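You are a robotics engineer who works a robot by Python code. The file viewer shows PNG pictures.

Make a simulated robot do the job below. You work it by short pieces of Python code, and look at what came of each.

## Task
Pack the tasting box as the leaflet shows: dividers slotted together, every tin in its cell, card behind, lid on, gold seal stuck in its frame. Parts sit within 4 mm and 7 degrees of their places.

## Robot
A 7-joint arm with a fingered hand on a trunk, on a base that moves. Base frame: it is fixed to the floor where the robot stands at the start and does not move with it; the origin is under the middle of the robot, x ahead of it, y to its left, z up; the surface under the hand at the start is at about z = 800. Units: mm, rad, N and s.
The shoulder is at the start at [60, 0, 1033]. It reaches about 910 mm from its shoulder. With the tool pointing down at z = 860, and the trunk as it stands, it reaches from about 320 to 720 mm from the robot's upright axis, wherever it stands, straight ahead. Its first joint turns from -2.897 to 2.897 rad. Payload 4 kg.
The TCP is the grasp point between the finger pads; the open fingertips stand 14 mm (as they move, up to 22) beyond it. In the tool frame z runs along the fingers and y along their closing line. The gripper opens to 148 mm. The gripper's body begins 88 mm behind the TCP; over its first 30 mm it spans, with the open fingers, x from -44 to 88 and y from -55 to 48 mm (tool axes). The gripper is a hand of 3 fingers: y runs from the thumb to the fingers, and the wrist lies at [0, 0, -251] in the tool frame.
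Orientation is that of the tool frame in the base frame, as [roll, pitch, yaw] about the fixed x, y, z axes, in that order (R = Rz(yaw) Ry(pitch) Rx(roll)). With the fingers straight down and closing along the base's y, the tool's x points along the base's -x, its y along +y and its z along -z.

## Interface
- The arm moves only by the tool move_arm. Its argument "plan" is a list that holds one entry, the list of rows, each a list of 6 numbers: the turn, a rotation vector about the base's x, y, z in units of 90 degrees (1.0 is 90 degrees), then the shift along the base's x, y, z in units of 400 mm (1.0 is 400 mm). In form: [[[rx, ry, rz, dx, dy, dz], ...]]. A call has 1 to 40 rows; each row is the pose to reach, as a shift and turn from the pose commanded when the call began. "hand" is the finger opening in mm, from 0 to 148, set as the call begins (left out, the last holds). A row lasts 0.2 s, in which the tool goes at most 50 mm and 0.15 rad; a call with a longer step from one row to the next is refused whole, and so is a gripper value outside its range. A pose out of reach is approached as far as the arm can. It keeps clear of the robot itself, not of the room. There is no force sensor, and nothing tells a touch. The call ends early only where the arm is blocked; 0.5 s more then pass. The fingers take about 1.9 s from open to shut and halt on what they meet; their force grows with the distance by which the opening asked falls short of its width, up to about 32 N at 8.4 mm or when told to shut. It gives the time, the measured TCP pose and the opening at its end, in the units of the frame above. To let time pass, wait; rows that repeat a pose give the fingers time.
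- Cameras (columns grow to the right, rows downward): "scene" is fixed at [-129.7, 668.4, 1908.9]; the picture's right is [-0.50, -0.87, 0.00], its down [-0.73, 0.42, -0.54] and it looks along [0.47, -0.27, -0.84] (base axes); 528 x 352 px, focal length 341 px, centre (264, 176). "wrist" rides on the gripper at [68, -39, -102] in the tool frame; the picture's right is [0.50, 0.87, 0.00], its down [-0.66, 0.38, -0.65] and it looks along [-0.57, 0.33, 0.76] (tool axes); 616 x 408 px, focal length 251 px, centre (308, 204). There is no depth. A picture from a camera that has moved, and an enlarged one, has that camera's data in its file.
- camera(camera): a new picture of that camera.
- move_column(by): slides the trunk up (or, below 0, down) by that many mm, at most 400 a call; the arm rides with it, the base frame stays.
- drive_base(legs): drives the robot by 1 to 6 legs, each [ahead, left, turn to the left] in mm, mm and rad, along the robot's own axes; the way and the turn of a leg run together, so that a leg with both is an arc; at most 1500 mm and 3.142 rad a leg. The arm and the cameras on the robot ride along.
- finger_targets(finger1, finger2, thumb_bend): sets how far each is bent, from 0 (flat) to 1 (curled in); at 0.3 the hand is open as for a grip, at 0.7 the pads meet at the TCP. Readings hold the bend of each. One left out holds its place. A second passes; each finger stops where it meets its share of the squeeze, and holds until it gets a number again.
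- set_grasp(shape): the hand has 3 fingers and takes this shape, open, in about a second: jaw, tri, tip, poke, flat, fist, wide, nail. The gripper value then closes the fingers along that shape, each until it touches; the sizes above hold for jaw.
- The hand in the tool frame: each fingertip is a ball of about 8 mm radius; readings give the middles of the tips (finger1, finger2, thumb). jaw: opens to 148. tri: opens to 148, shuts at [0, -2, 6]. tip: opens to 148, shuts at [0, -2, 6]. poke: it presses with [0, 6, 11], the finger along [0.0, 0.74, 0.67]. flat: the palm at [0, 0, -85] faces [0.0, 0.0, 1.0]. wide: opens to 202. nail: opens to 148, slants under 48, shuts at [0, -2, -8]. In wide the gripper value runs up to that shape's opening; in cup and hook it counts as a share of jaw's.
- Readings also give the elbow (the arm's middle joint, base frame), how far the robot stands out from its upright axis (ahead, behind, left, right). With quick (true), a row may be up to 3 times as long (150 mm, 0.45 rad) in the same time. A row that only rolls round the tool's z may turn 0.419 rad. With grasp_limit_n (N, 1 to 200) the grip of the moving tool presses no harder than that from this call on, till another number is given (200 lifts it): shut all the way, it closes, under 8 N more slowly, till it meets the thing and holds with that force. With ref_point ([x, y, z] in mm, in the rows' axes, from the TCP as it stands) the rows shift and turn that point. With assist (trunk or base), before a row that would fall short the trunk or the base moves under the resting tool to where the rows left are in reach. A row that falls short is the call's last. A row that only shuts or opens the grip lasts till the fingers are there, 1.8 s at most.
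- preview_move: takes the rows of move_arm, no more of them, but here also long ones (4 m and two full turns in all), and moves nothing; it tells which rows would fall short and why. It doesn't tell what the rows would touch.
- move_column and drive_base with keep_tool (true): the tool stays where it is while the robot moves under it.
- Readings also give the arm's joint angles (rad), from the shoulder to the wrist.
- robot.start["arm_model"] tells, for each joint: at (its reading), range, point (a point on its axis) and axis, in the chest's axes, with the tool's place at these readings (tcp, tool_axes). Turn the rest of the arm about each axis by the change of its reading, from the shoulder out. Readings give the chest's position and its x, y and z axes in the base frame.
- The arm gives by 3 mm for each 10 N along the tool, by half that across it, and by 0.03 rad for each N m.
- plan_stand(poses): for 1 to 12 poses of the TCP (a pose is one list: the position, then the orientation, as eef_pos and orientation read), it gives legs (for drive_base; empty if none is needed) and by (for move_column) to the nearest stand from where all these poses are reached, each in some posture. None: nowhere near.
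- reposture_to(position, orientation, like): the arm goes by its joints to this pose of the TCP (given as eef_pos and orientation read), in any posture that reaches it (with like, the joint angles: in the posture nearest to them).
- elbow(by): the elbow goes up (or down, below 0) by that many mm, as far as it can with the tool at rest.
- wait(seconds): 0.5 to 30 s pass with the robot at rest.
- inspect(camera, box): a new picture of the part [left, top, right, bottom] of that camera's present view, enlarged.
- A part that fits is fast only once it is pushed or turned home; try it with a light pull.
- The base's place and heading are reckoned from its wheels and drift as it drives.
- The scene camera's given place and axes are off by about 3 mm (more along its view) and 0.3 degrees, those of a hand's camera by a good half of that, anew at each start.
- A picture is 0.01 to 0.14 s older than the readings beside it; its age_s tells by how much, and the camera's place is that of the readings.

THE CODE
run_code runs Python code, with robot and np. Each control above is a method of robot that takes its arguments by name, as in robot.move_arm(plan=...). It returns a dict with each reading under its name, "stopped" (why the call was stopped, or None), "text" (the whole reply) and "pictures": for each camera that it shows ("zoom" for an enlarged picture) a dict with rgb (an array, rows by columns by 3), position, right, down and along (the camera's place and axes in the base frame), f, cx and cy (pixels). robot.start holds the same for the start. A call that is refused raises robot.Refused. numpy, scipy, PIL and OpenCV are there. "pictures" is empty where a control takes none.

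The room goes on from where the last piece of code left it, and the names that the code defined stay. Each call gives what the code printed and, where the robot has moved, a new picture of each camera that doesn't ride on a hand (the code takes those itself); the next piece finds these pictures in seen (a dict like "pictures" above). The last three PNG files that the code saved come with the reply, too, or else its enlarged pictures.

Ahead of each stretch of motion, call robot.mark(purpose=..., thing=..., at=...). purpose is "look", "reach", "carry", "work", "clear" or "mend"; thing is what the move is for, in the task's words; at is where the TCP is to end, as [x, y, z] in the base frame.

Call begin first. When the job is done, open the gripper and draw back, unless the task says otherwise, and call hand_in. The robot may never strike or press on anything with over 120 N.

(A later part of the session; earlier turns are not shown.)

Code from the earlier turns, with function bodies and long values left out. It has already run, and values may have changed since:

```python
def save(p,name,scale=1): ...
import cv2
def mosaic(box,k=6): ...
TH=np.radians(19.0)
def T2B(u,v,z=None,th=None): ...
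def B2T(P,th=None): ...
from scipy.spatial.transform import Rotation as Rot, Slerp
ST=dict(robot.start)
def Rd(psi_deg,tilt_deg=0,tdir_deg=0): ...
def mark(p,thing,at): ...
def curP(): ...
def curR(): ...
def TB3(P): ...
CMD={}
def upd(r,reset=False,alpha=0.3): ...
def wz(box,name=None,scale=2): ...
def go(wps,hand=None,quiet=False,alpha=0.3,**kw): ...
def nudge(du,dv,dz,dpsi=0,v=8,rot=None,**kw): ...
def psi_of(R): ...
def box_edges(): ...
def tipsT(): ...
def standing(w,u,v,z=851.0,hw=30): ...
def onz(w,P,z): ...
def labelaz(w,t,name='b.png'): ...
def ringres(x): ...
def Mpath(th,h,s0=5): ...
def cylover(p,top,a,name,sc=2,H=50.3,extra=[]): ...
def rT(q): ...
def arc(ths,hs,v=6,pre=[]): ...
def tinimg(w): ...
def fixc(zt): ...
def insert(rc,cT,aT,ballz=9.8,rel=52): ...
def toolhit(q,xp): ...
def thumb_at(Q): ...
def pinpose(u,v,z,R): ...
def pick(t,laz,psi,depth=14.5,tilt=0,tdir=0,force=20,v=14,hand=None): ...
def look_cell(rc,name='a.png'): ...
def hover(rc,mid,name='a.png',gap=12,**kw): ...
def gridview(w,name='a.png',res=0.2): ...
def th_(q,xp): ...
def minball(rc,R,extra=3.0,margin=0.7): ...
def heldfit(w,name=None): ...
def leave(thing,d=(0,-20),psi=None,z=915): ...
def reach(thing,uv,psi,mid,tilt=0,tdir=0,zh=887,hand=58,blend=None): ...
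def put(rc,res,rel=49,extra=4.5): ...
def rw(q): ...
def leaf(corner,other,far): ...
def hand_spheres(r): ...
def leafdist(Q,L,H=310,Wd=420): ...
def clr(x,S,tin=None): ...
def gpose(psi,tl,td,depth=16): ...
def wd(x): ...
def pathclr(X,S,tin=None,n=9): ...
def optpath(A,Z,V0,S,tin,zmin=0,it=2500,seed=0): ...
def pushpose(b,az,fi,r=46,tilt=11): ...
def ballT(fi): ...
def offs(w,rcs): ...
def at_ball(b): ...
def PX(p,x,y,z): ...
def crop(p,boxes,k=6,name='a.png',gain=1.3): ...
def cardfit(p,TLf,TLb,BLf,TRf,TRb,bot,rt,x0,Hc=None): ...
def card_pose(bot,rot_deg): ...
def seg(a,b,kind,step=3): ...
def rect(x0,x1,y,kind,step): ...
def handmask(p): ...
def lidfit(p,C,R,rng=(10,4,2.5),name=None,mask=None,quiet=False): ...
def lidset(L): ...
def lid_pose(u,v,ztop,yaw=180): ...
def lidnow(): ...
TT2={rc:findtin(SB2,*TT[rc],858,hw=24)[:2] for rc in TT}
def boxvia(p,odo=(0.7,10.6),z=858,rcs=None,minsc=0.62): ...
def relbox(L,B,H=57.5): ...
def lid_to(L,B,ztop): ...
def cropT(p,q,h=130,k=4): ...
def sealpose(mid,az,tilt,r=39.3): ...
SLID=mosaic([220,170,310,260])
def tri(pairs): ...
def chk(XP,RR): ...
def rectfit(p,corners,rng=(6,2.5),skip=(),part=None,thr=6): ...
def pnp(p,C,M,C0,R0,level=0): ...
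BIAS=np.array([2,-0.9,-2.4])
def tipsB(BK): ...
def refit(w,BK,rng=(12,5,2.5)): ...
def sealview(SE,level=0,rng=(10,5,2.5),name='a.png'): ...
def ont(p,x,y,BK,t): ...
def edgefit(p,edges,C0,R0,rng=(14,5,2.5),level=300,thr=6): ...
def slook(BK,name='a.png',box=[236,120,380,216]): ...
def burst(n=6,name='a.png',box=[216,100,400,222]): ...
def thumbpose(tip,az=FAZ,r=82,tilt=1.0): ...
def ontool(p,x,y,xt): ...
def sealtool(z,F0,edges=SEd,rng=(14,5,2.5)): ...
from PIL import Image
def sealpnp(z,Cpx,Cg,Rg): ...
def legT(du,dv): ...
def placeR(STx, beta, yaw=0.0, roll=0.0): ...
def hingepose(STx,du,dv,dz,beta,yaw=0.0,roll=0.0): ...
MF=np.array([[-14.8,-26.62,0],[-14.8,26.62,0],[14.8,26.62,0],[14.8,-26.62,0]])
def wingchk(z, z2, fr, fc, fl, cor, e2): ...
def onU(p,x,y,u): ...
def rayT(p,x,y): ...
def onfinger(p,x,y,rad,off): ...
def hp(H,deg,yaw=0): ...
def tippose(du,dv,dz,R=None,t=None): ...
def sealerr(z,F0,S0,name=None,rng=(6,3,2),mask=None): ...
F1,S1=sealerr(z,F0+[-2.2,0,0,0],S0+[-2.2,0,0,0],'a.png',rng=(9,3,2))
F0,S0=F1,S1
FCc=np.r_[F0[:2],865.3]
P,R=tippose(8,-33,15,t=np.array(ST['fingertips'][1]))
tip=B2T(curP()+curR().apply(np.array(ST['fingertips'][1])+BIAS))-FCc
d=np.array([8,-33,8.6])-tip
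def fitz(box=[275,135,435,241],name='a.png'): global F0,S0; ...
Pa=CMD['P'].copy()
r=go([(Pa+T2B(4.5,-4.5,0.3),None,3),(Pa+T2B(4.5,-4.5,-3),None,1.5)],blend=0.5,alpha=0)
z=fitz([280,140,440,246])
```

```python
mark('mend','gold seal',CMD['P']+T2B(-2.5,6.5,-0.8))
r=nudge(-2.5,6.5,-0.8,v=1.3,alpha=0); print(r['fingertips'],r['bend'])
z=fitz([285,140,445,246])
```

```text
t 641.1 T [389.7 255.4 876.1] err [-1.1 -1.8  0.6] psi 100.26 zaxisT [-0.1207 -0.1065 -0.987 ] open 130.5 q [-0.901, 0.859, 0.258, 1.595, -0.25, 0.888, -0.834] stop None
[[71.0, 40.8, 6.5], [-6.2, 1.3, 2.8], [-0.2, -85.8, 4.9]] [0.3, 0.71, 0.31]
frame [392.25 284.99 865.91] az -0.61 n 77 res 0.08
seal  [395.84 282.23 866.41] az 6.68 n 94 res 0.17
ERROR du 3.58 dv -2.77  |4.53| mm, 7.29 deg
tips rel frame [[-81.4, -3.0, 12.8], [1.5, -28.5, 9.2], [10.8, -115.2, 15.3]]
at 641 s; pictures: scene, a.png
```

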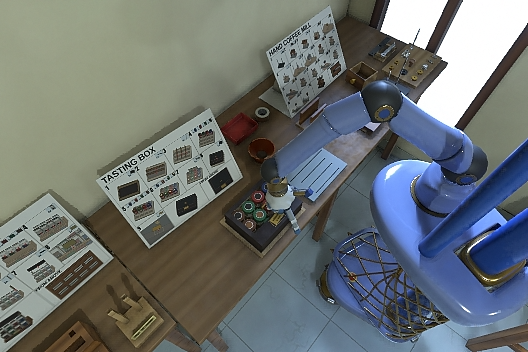

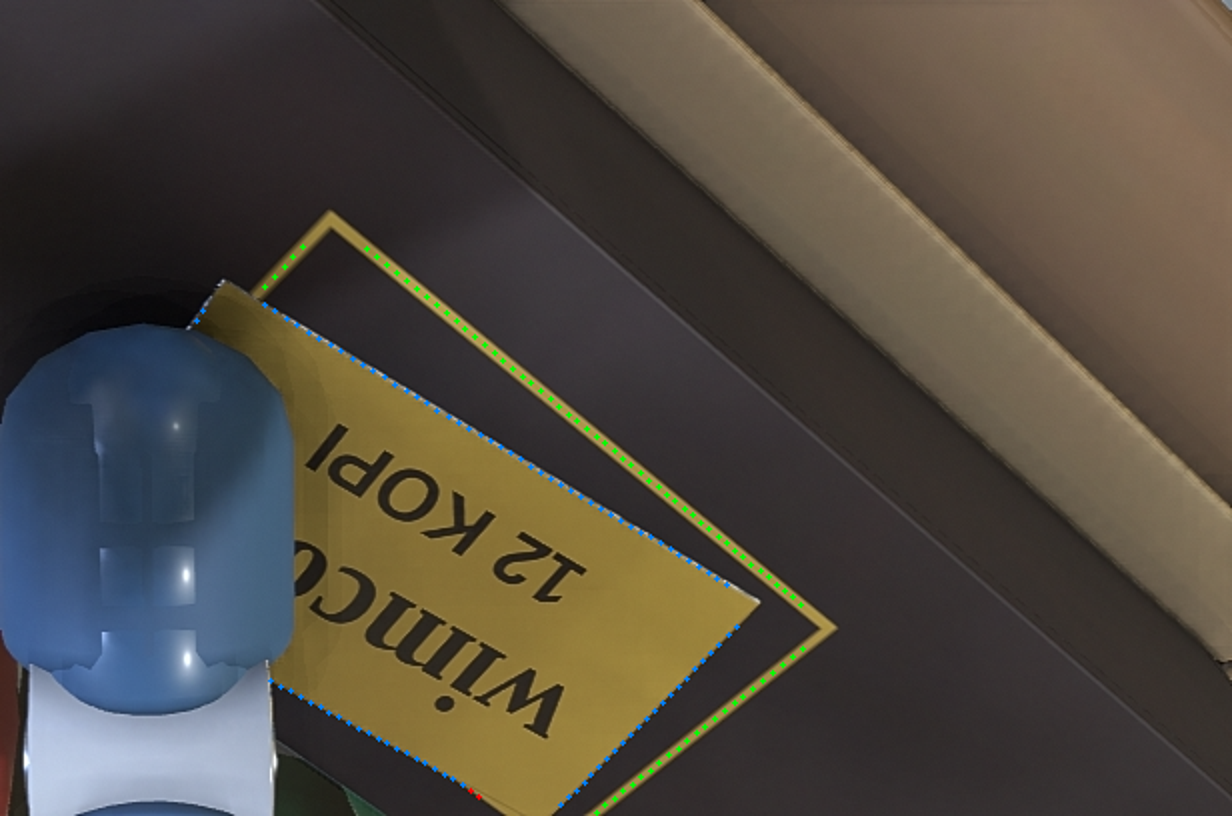

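```python
FCc=np.r_[F0[:2],865.6]
RN=Rd(97,6,97); TN=np.array([0,-33,-7.])
P,R=tippose(4,-42,24,R=RN,t=TN)
mark('mend','gold seal',P)
r=go([(CMD['P']+T2B(0,0,20),None,10)],quiet=True,vend=10)
r=go([(P+np.array([0,0,10.]),R,10),(P,R,6)],hand=48,grasp_limit_n=20,blend=8); print(r['opening'],r['fingertips'],r['bend'])
r=robot.wait(seconds=0.5); upd(r); print(r['opening'],r['fingertips'],r['bend'])
z=fitz([200,100,400,232])
```

```text
t 643.7 T [392.9 277.7 883.5] err [-1.4 -0.  -0.4] psi 96.84 zaxisT [-0.0185  0.1026 -0.9946] open 55.5 q [-0.838, 0.764, 0.302, 1.766, -0.208, 0.593, -0.822] stop None
55.5 [[31.2, 16.8, -4.5], [-26.9, 16.3, -7.6], [0.1, -33.8, -5.4]] [0.57, 0.61, 0.43]
47.5 [[26.2, 14.5, -8.3], [-24.9, 14.2, -8.6], [-0.2, -30.8, -7.8]] [0.62, 0.63, 0.5]
frame [391.97 285.21 864.85] az -0.66 n 61 res 0.01
seal  [395.51 282.47 865.35] az 6.58 n 126 res 0.21
ERROR du 3.54 dv -2.73  |4.47| mm, 7.24 deg
tips rel frame [[-28.6, 1.4, 30.8], [22.2, 7.2, 30.8], [3.0, -40.1, 25.4]]
at 644 s; pictures: scene, a.png
```

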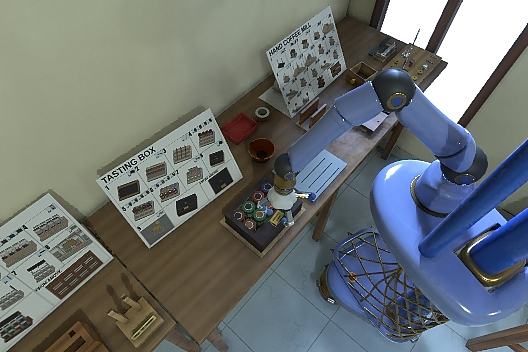

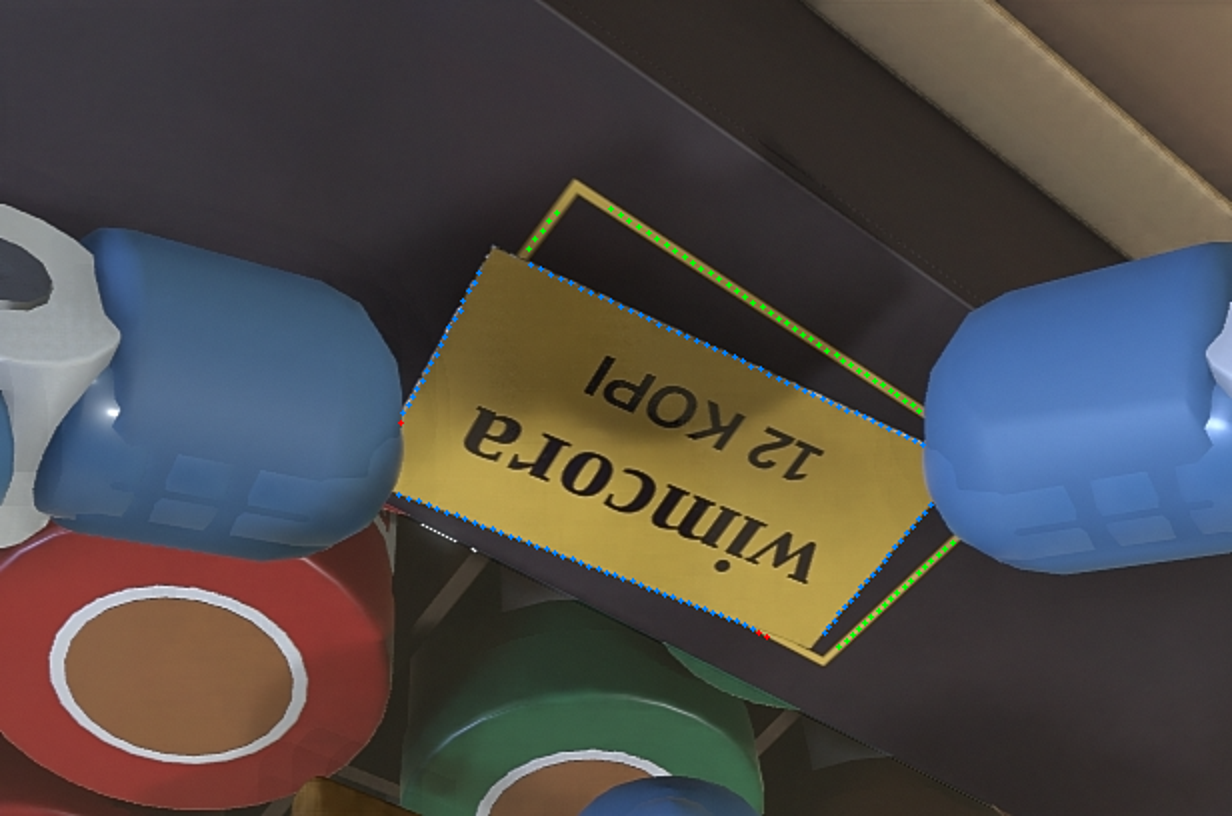

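```python
Pa=CMD['P'].copy()
mark('mend','gold seal',Pa+T2B(0.5,0,-16.5))
r=go([(Pa+T2B(0.5,0,-12),None,7),(Pa+T2B(0.5,0,-16.5),None,2)],blend=2,alpha=0); print(r['fingertips'],r['bend'])
z=fitz([200,120,400,252]); z2=wz([225,140,315,200],'b.png',2)
```

```text
t 645.6 T [394.4 278.1 867. ] err [ 1.   0.5 -0.1] psi 96.84 zaxisT [-0.0189  0.1027 -0.9945] open 48.2 q [-0.845, 0.805, 0.29, 1.756, -0.22, 0.564, -0.817] stop None
[[26.2, 16.4, -8.5], [-27.1, 15.7, -7.6], [0.0, -32.6, -7.7]] [0.61, 0.61, 0.49]
frame [392.15 284.69 865.61] az -0.69 n 66 res 0.02
seal  [395.66 281.88 866.11] az 6.57 n 135 res 0.20
ERROR du 3.50 dv -2.81  |4.49| mm, 7.26 deg
tips rel frame [[-27.3, 4.2, 14.1], [25.6, 10.0, 12.8], [4.5, -41.0, 8.0]]
at 646 s; pictures: scene, a.png, b.png
```

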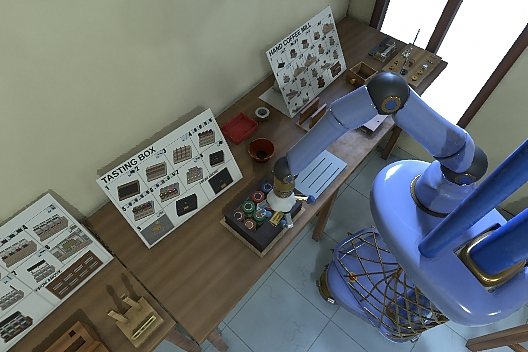

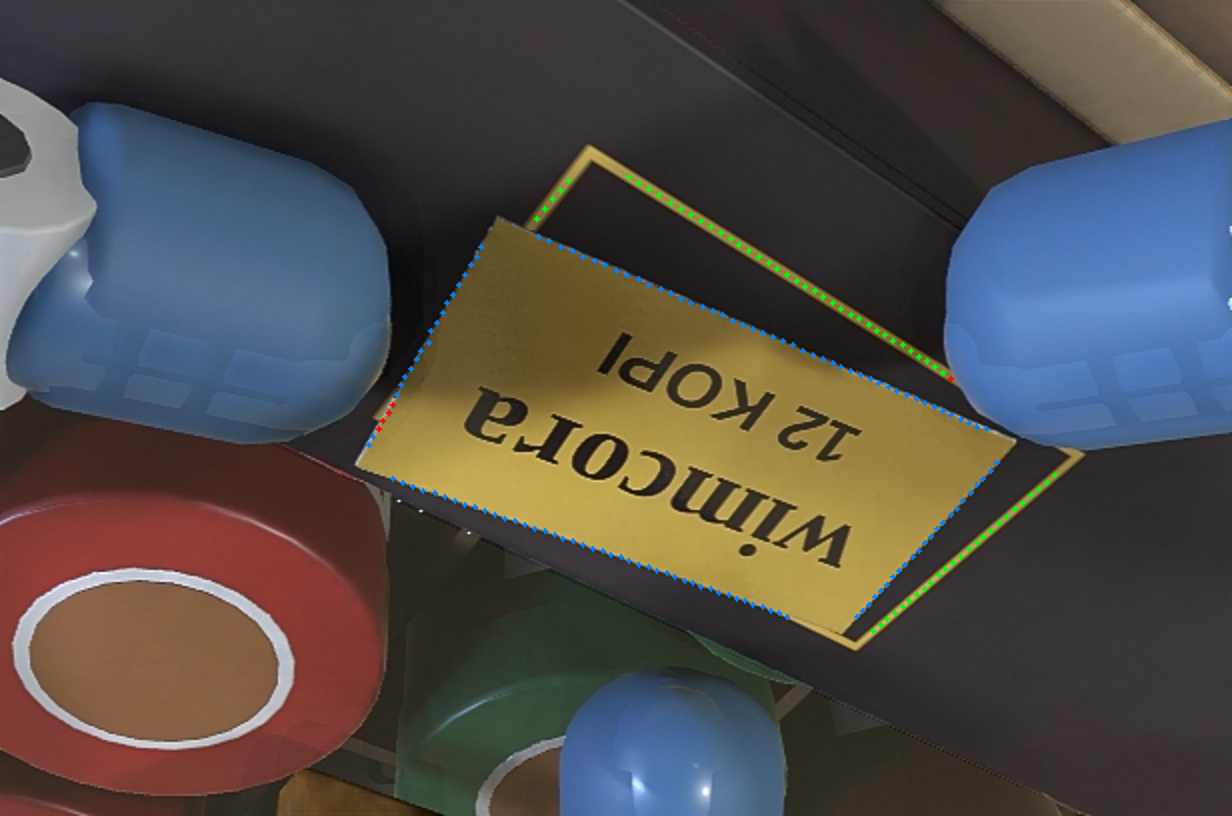

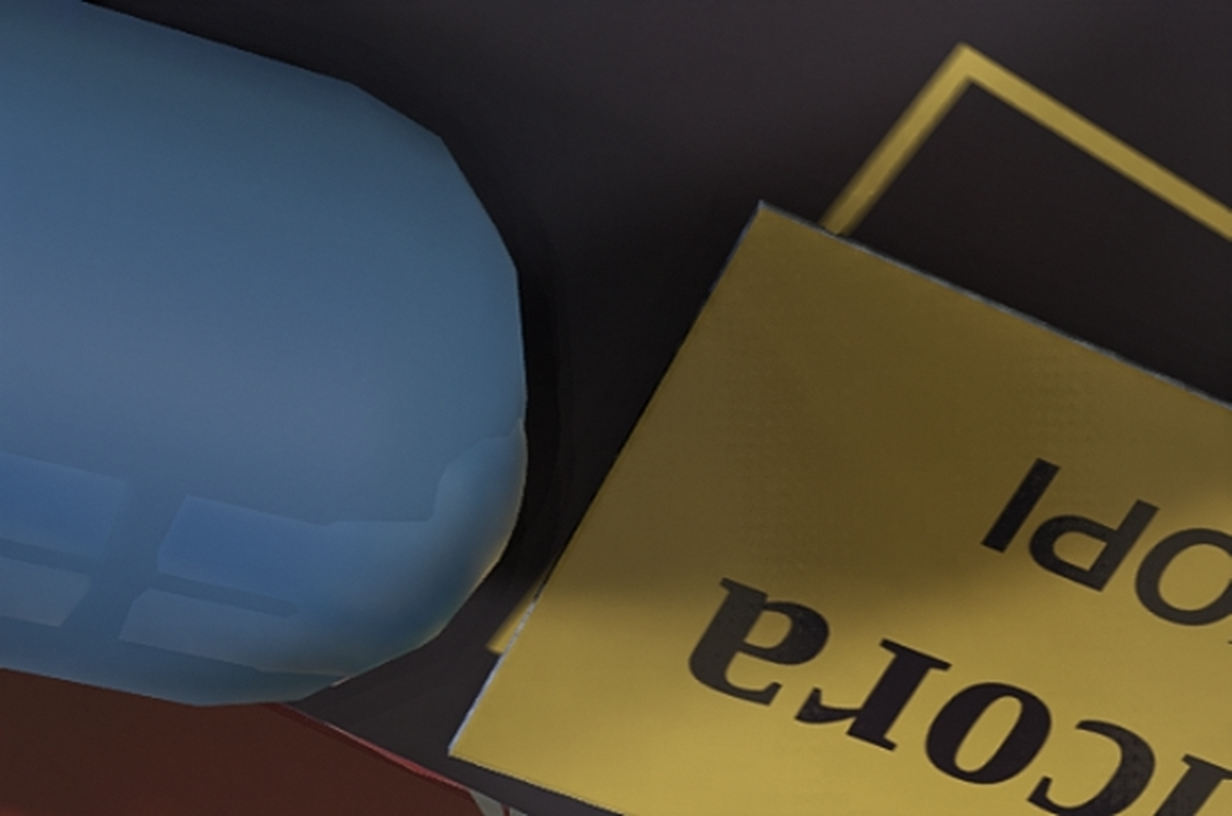

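```python
Pa=CMD['P'].copy()
mark('mend','gold seal',Pa+T2B(-0.8,6.5,-2))
r=go([(Pa+T2B(0,0,-2),None,1.5)],alpha=0); print(r['fingertips'],r['bend'])
r=go([(Pa+T2B(-0.8,6.5,-2),None,1.5)],alpha=0); print(r['fingertips'],r['bend'])
z=fitz([190,120,390,252]); z2=wz([215,140,305,200],'b.png',2)
```

```text
t 646.5 T [393.8 277.4 865.9] err [ 0.1 -0.4  1.2] psi 96.92 zaxisT [-0.0179  0.1015 -0.9947] open 48.1 q [-0.846, 0.805, 0.29, 1.758, -0.22, 0.56, -0.815] stop None
[[26.2, 16.4, -8.5], [-27.1, 15.7, -7.6], [0.0, -32.2, -8.6]] [0.61, 0.61, 0.49]
t 647.9 T [392.7 283.7 865.5] err [-0.5 -0.7  0.5] psi 96.98 zaxisT [-0.0108  0.1013 -0.9948] open 48.2 q [-0.866, 0.812, 0.283, 1.745, -0.223, 0.562, -0.801] stop None
[[26.2, 16.4, -8.5], [-27.1, 15.7, -7.6], [-0.5, -33.2, -9.8]] [0.61, 0.61, 0.48]
frame [391.93 285.03 865.54] az -0.70 n 80 res 0.09
seal  [395.44 282.24 866.04] az 6.60 n 121 res 0.19
ERROR du 3.52 dv -2.79  |4.49| mm, 7.30 deg
tips rel frame [[-29.0, 9.4, 12.3], [24.0, 15.3, 11.4], [3.5, -36.4, 8.6]]
at 648 s; pictures: scene, a.png, b.png
```

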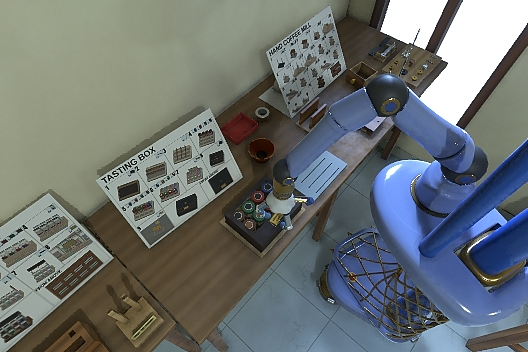

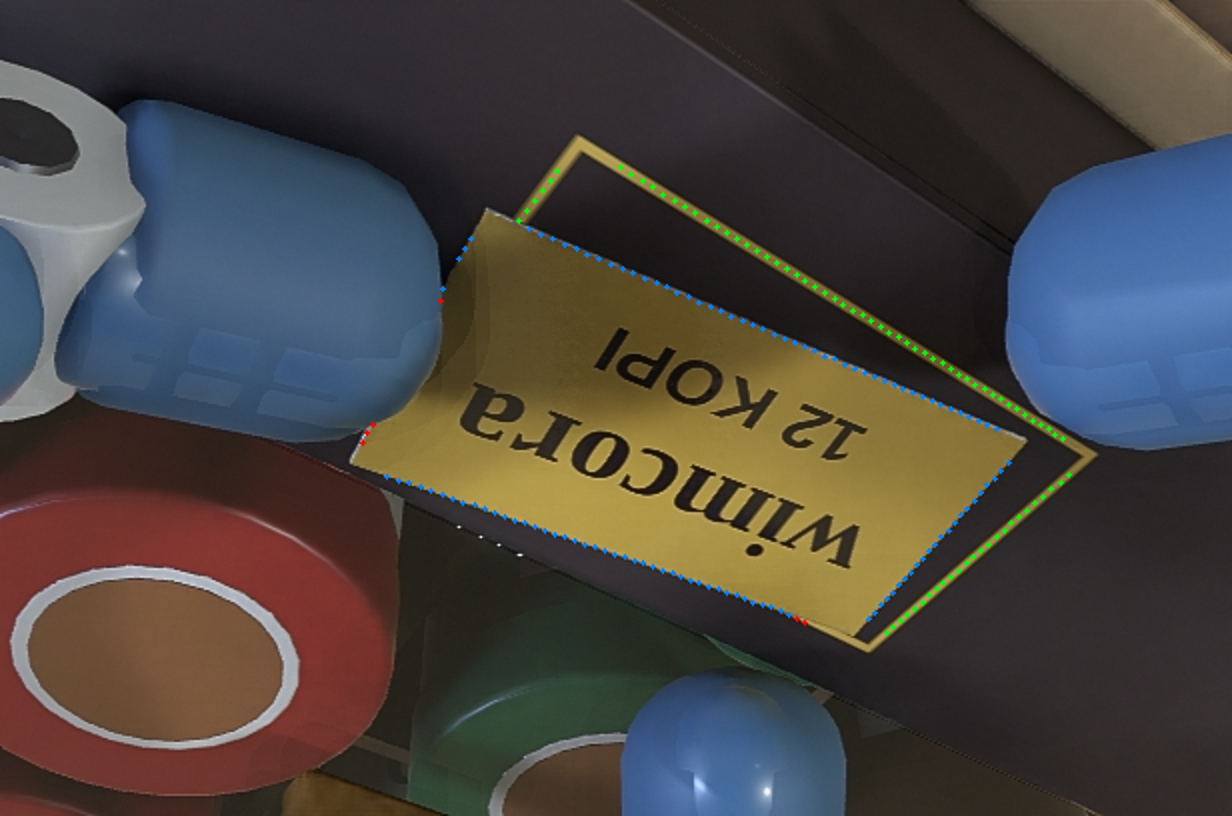

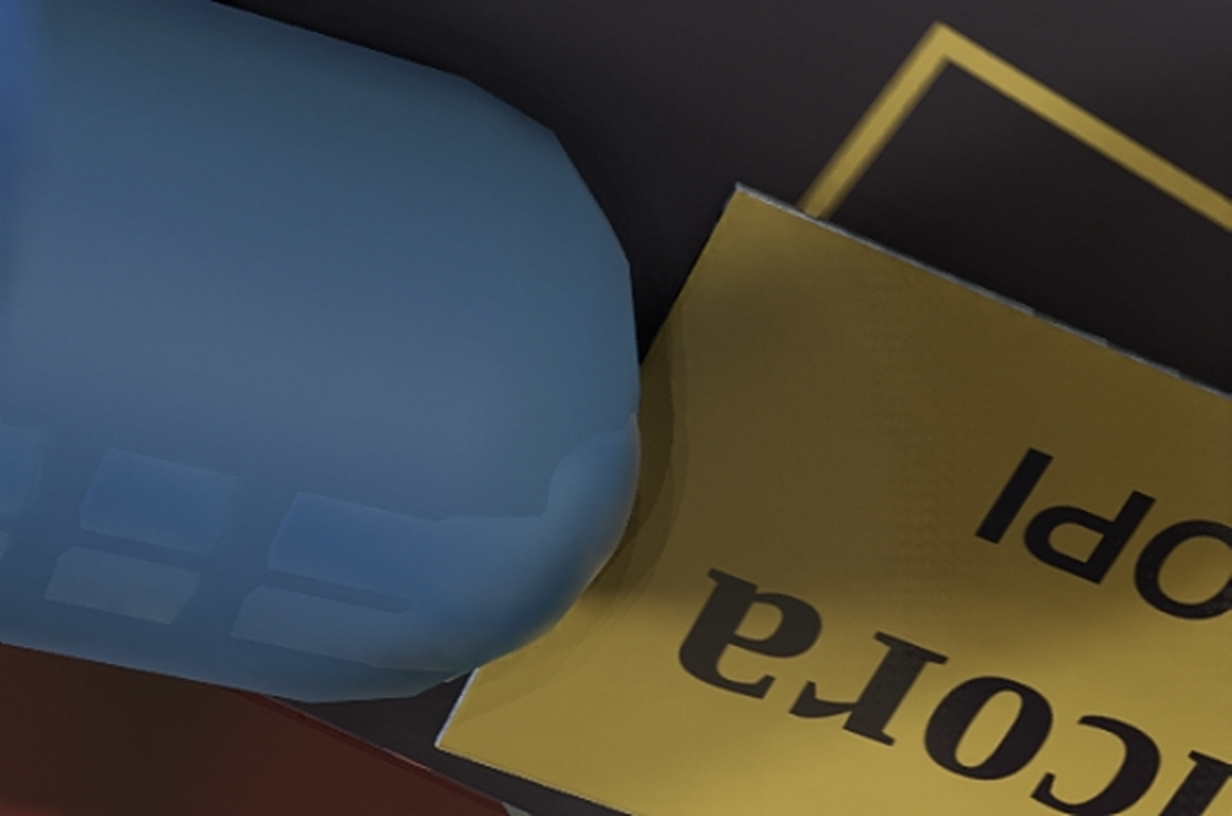

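```python
mark('mend','gold seal',CMD['P']+T2B(-0.8,6,0))
r=nudge(-0.8,6,0,v=1.2,alpha=0); print(r['fingertips'],r['bend'])
z=fitz([190,120,390,252]); z2=wz([215,140,305,200],'b.png',2)
```

```text
t 649.3 T [392.5 288.6 866.2] err [ 0.5 -2.3  1.6] psi 97.02 zaxisT [-0.0125  0.0982 -0.9951] open 48.4 q [-0.876, 0.813, 0.281, 1.731, -0.225, 0.574, -0.792] stop None
[[26.2, 16.4, -8.5], [-27.1, 15.7, -7.6], [0.3, -32.9, -6.9]] [0.61, 0.61, 0.5]
no fit
tips rel frame [[-29.2, 14.3, 13.1], [23.8, 20.3, 12.1], [2.5, -31.0, 6.6]]
at 649 s; pictures: scene, a.png, b.png
```

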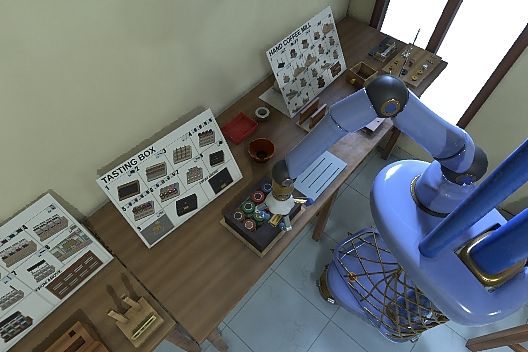

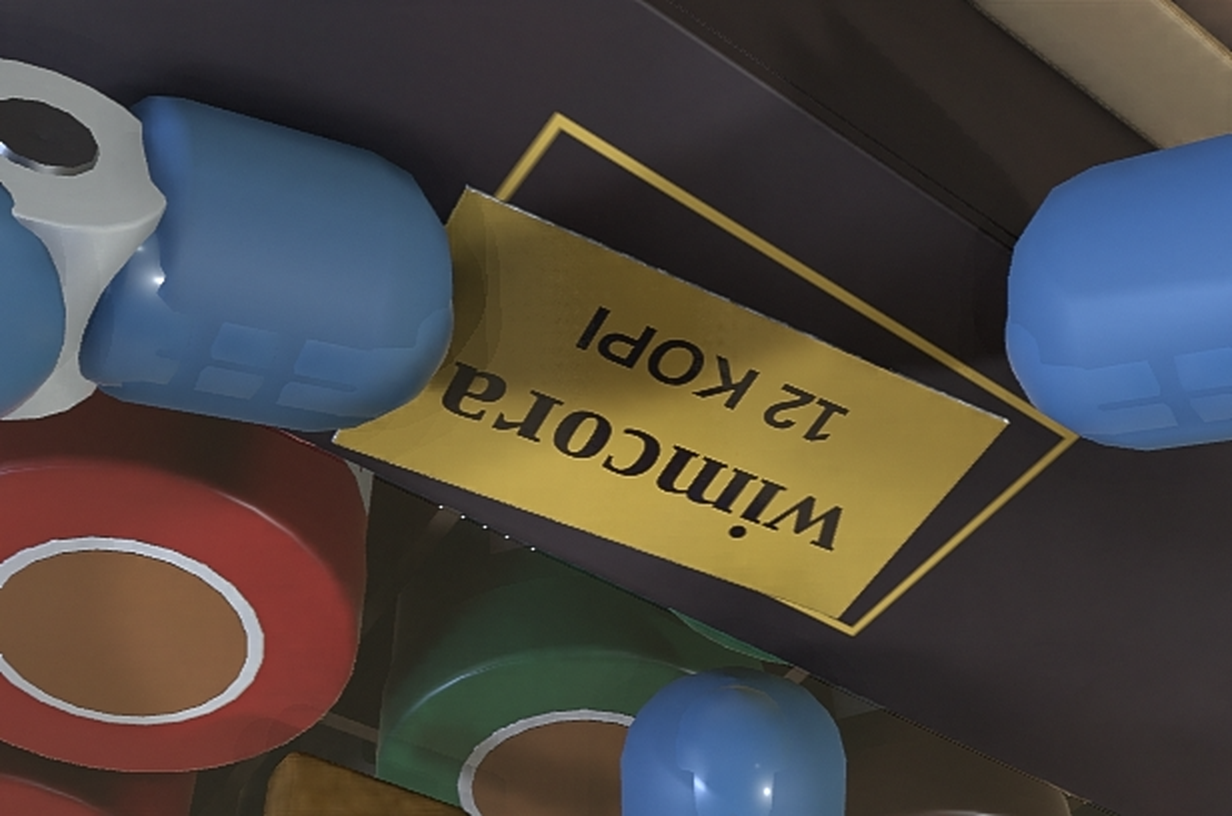

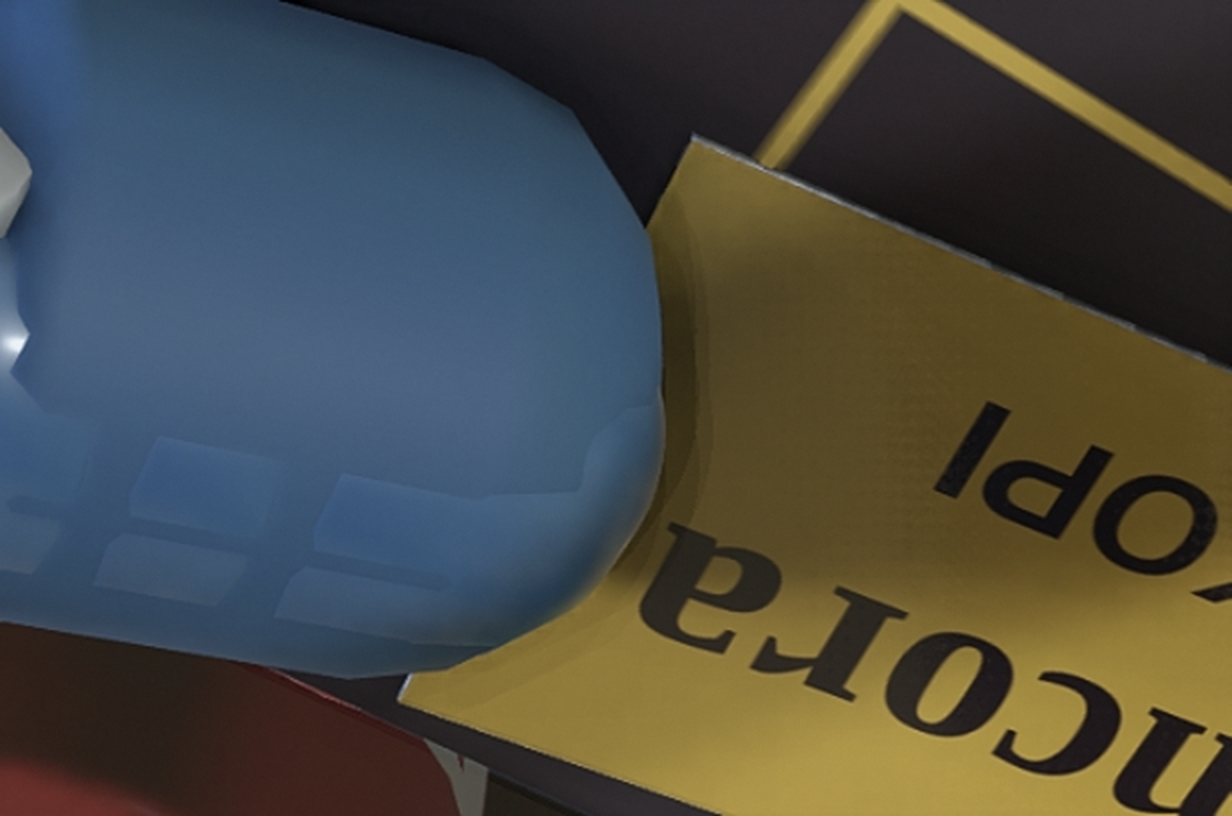

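```python
def reinit(z,px):
    global F0,S0
    d=S0-F0; F=pnp(z,np.array(px)/2,MF[:3],TB3(F0[:3]),Rot.from_rotvec([0,0,TH]),level=500); e=B2T(F[1].apply([1.,0,0])); F0=np.r_[B2T(F[0]),np.arctan2(e[1],e[0])]; S0=F0+d
reinit(z,[[558,119],[1072,438],[852,631]])
z=fitz([190,120,390,252])
SN=mosaic([220,170,310,260]); Image.fromarray(np.clip(np.hstack([SLID['rgb'],SN['rgb']])*1.4,0,255).astype(np.uint8)).save('b.png')
_=lidfit(SN,TB3(np.array([449.4,273.2,864.])),Rot.from_rotvec([0,0,TH+np.pi]),rng=(7,3,2))
```

```text
at [391.89 288.23 864.67] normal [ 0.01 -0.01] az -0.67 res 0.6
frame [391.9  288.29 864.72] az -0.67 n 80 res 0.09
seal  [395.4  285.5  865.22] az 6.63 n 116 res 0.22
ERROR du 3.50 dv -2.79  |4.48| mm, 7.30 deg
tips rel frame [[-29.1, 11.1, 13.9], [23.8, 17.0, 12.9], [2.6, -34.3, 7.4]]
lid top [449.19 273.21 864.5 ] normal(deg u,v) [-0.03 -0.28] yaw 179.95 n 263 inl 243 res 0.2
at 649 s; pictures: a.png, b.png
```

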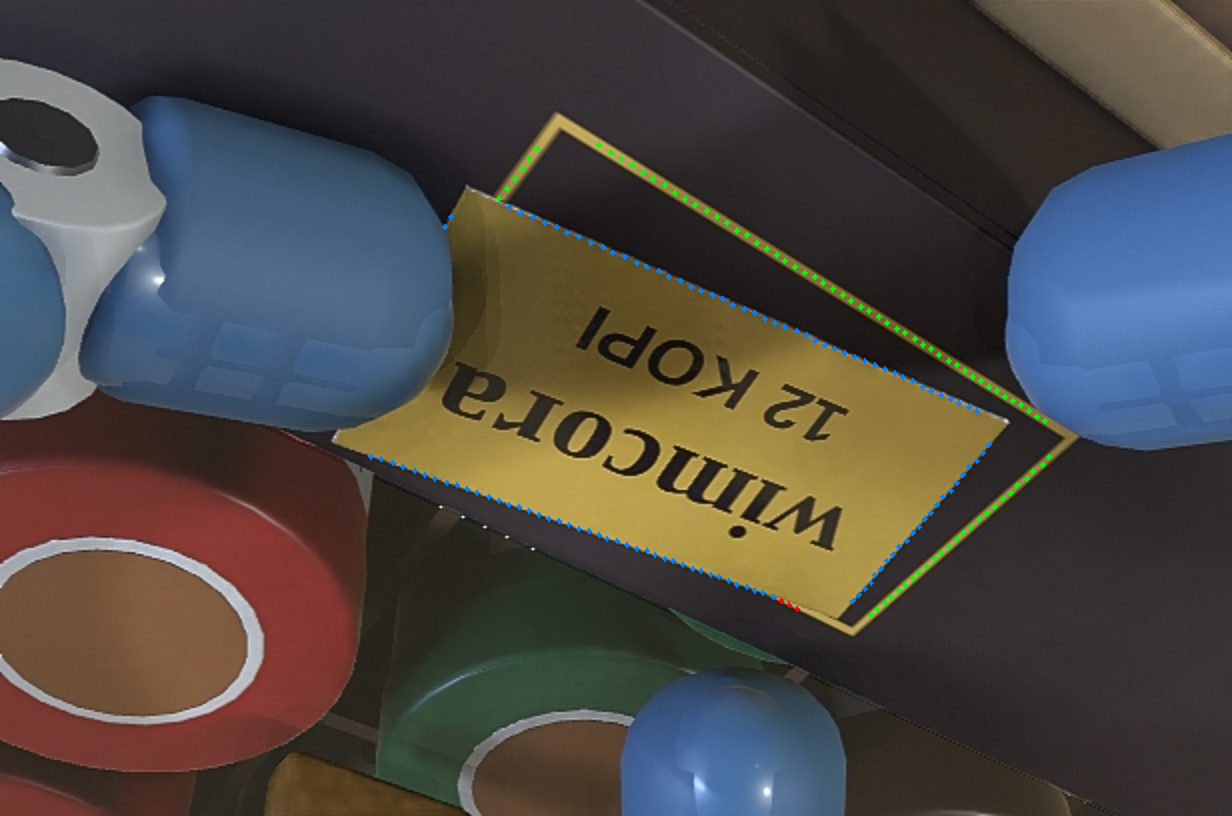

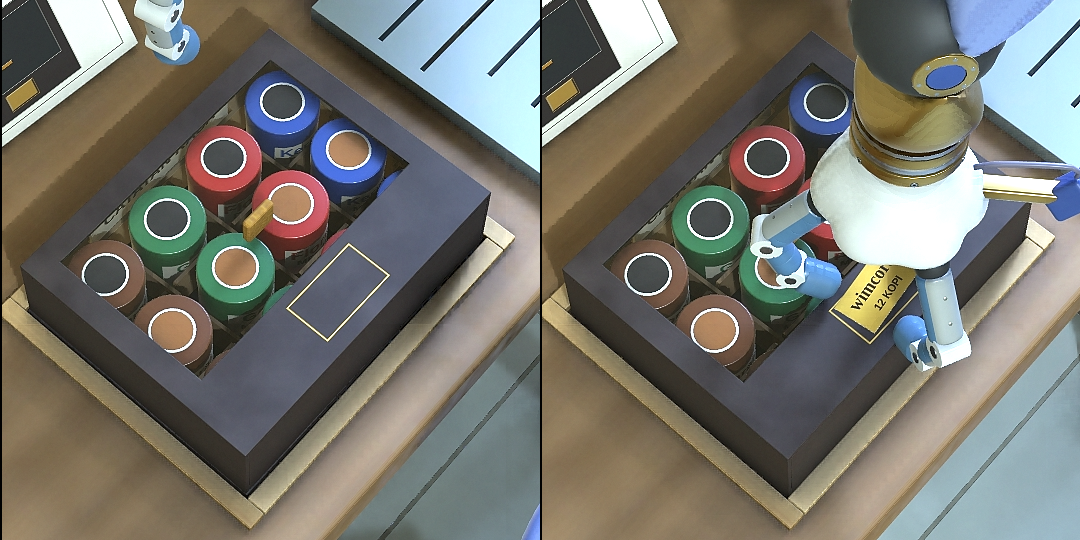

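```python
mark('mend','gold seal',CMD['P']+T2B(-0.4,3,0))
r=nudge(-0.4,3,0,v=1.0,alpha=0); print(r['fingertips'],r['bend'])
z=fitz([190,120,390,252]); z2=wz([215,140,305,200],'b.png',2)
```

```text
t 650.6 T [392.5 291.3 866.7] err [ 1.  -2.7  2.4] psi 97.08 zaxisT [-0.0111  0.0948 -0.9954] open 48.8 q [-0.885, 0.815, 0.279, 1.724, -0.225, 0.579, -0.787] stop None
[[26.2, 16.4, -8.5], [-27.1, 15.7, -7.6], [0.2, -33.4, -5.7]] [0.61, 0.61, 0.49]
frame [392.12 289.76 864.46] az -0.55 n 80 res 0.09
seal  [395.66 286.99 864.96] az 6.74 n 115 res 0.18
ERROR du 3.54 dv -2.77  |4.49| mm, 7.29 deg
tips rel frame [[-29.4, 12.3, 14.6], [23.6, 18.3, 13.6], [2.5, -33.4, 7.1]]
at 651 s; pictures: scene, a.png, b.png
```

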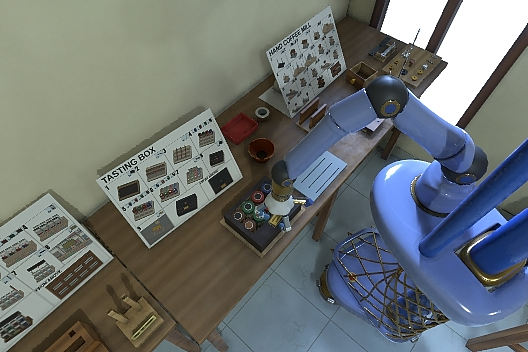

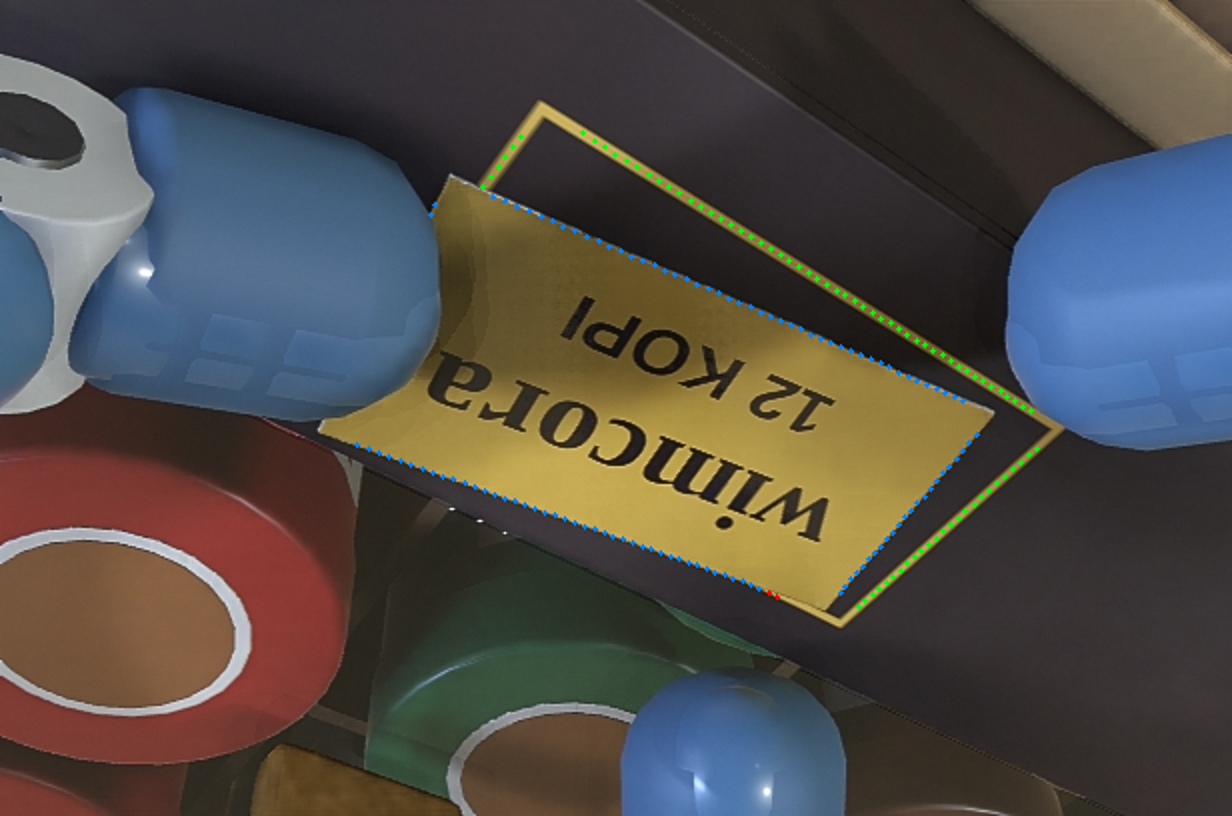

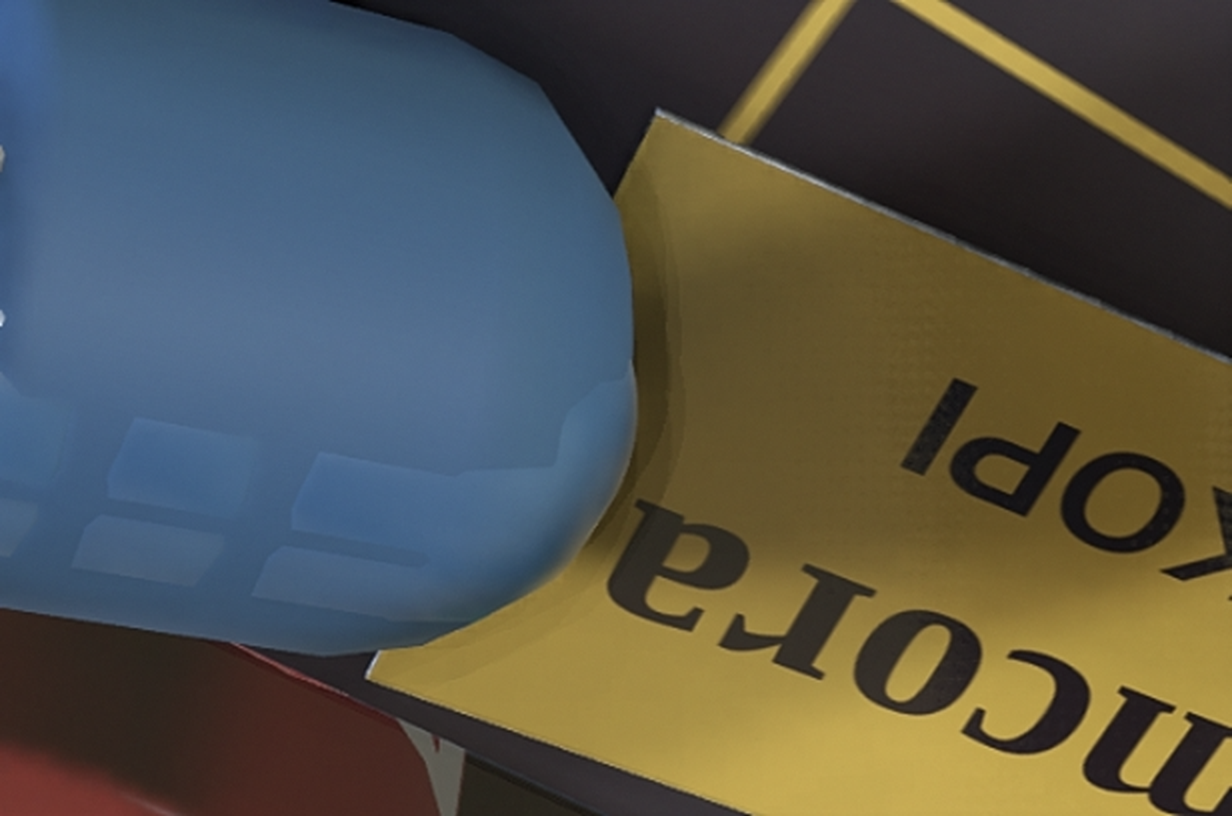

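```python
print(TT2 if not isinstance(TT2,dict) else {k:np.round(v,1) for k,v in TT2.items()})
SN2=mosaic([220,170,310,260])
_=lidfit(SN2,TB3(np.array([449.4,274.2,864.])),Rot.from_rotvec([0,0,TH+np.pi]),rng=(7,3,2))
def shift(A,B,c,h=22):
    a=cv2.cvtColor(A['rgb'].astype(np.uint8),cv2.COLOR_RGB2GRAY).astype(np.float32); b=cv2.cvtColor(B['rgb'].astype(np.uint8),cv2.COLOR_RGB2GRAY).astype(np.float32)
    t=cv2.resize(a[c[1]-h:c[1]+h,c[0]-h:c[0]+h],None,fx=5,fy=5,interpolation=cv2.INTER_CUBIC); s=cv2.resize(b[c[1]-h-10:c[1]+h+10,c[0]-h-10:c[0]+h+10],None,fx=5,fy=5,interpolation=cv2.INTER_CUBIC)
    m=cv2.matchTemplate(s,t,cv2.TM_CCOEFF_NORMED); _,mv,_,l=cv2.minMaxLoc(m); d=np.array(l)/5-10
    return (PX(A,c[0]+d[0],c[1]+d[1],855)-PX(A,*c,855))[:2].round(1),round(mv,2)
for n,c in dict(darkbrown=(107,273),darkgreen=(166,219),darkred=(224,158),darkblue=(282,101),medbrown=(172,330),tray1=(250,508),tray2=(500,238)).items():
    h=22 if n[:4]!='tray' else 14
    print(n,shift(SLID,SN,c,h),shift(SLID,SN2,c,h))
Image.fromarray(np.clip(np.hstack([SN['rgb'],SN2['rgb']])*1.4,0,255).astype(np.uint8)).save('b.png')
```

```text
{(0, 0): array([499.4, 349.3]), (0, 1): array([497. , 300.2]), (0, 2): array([499.5, 248.6]), (0, 3): array([498.6, 197. ]), (1, 0): array([447.5, 349.6]), (1, 1): array([446.9, 297.2]), (1, 2): array([450. , 245.6]), (1, 3): array([447.7, 196. ]), (2, 0): array([396.4, 347.5]), (2, 1): array([397.6, 297. ]), (2, 2): array([396.3, 247.9]), (2, 3): array([396.8, 196.9])}
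lid top [449.27 274.09 864.05] normal(deg u,v) [-0.07 -0.23] yaw 179.95 n 264 inl 247 res 0.19
darkbrown (array([-1.1, -1.1]), 0.92) (array([-1.1, -0.1]), 0.93)
darkgreen (array([-1.3, -1.1]), 0.98) (array([-1.3, -0.3]), 0.98)
darkred (array([-1.6, -1.2]), 0.97) (array([-1.5, -0.3]), 0.97)
darkblue (array([-1.9, -1.3]), 0.94) (array([-2. , -0.3]), 0.94)
medbrown (array([-1. , -0.9]), 0.89) (array([-1. ,  0.1]), 0.87)
tray1 (array([0., 0.]), 0.98) (array([-0.2,  0. ]), 0.98)
tray2 (array([-0.2,  0. ]), 0.94) (array([0., 0.]), 0.97)
at 651 s; pictures: b.png
```

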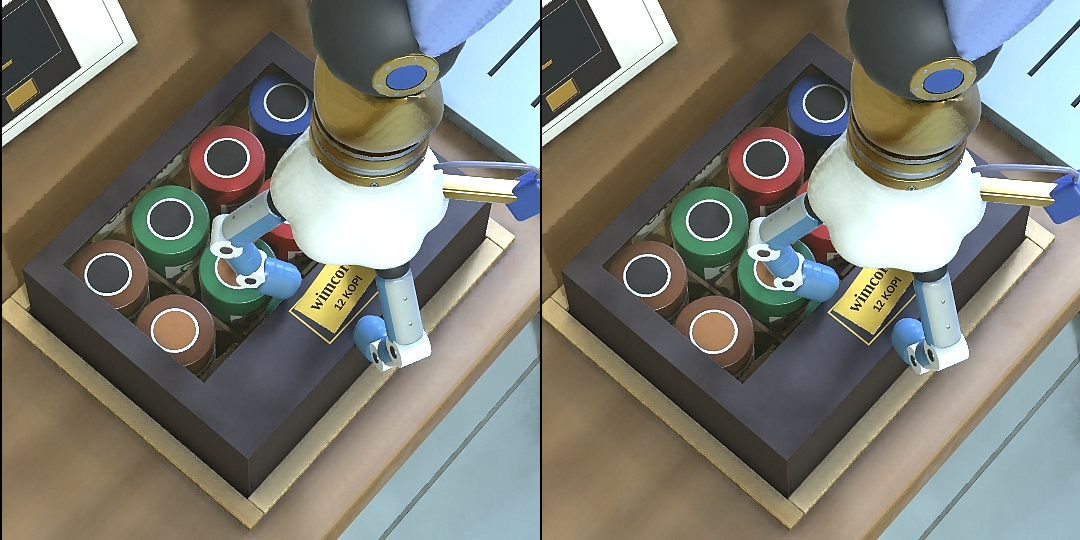

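```python
ims=[]
mark('mend','gold seal',CMD['P']+T2B(-0.2,2,5))
for k in range(2):
    r=nudge(-0.1,1.0,2.5,v=1.0,alpha=0); print(r['fingertips'][2])
    z2=wz([215,130,335,210]); ims.append(np.asarray(z2['rgb']).astype(np.uint8))
Image.fromarray(np.clip(np.hstack(ims)*1.4,0,255).astype(np.uint8)).save('b.png')
z=fitz([190,120,390,252])
```

```text
t 651.4 T [391.8 291.2 868.6] err [ 0.1 -4.2  1.4] psi 97.04 zaxisT [-0.0112  0.0945 -0.9955] open 48.6 q [-0.883, 0.813, 0.281, 1.723, -0.225, 0.586, -0.785] stop None
[0.6, -33.1, -4.8]
t 652.3 T [392.4 292.7 870.8] err [ 1.2 -3.5  1. ] psi 96.87 zaxisT [-0.0131  0.0959 -0.9953] open 49.2 q [-0.883, 0.81, 0.283, 1.721, -0.223, 0.588, -0.787] stop None
[0.6, -34.7, -3.9]
frame [392.13 290.47 865.58] az -0.69 n 80 res 0.09
seal  [395.66 287.69 866.08] az 6.61 n 115 res 0.13
ERROR du 3.53 dv -2.77  |4.49| mm, 7.29 deg
tips rel frame [[-29.4, 13.1, 17.6], [23.6, 18.9, 16.5], [2.0, -33.9, 8.0]]
at 652 s; pictures: scene, b.png, a.png
```

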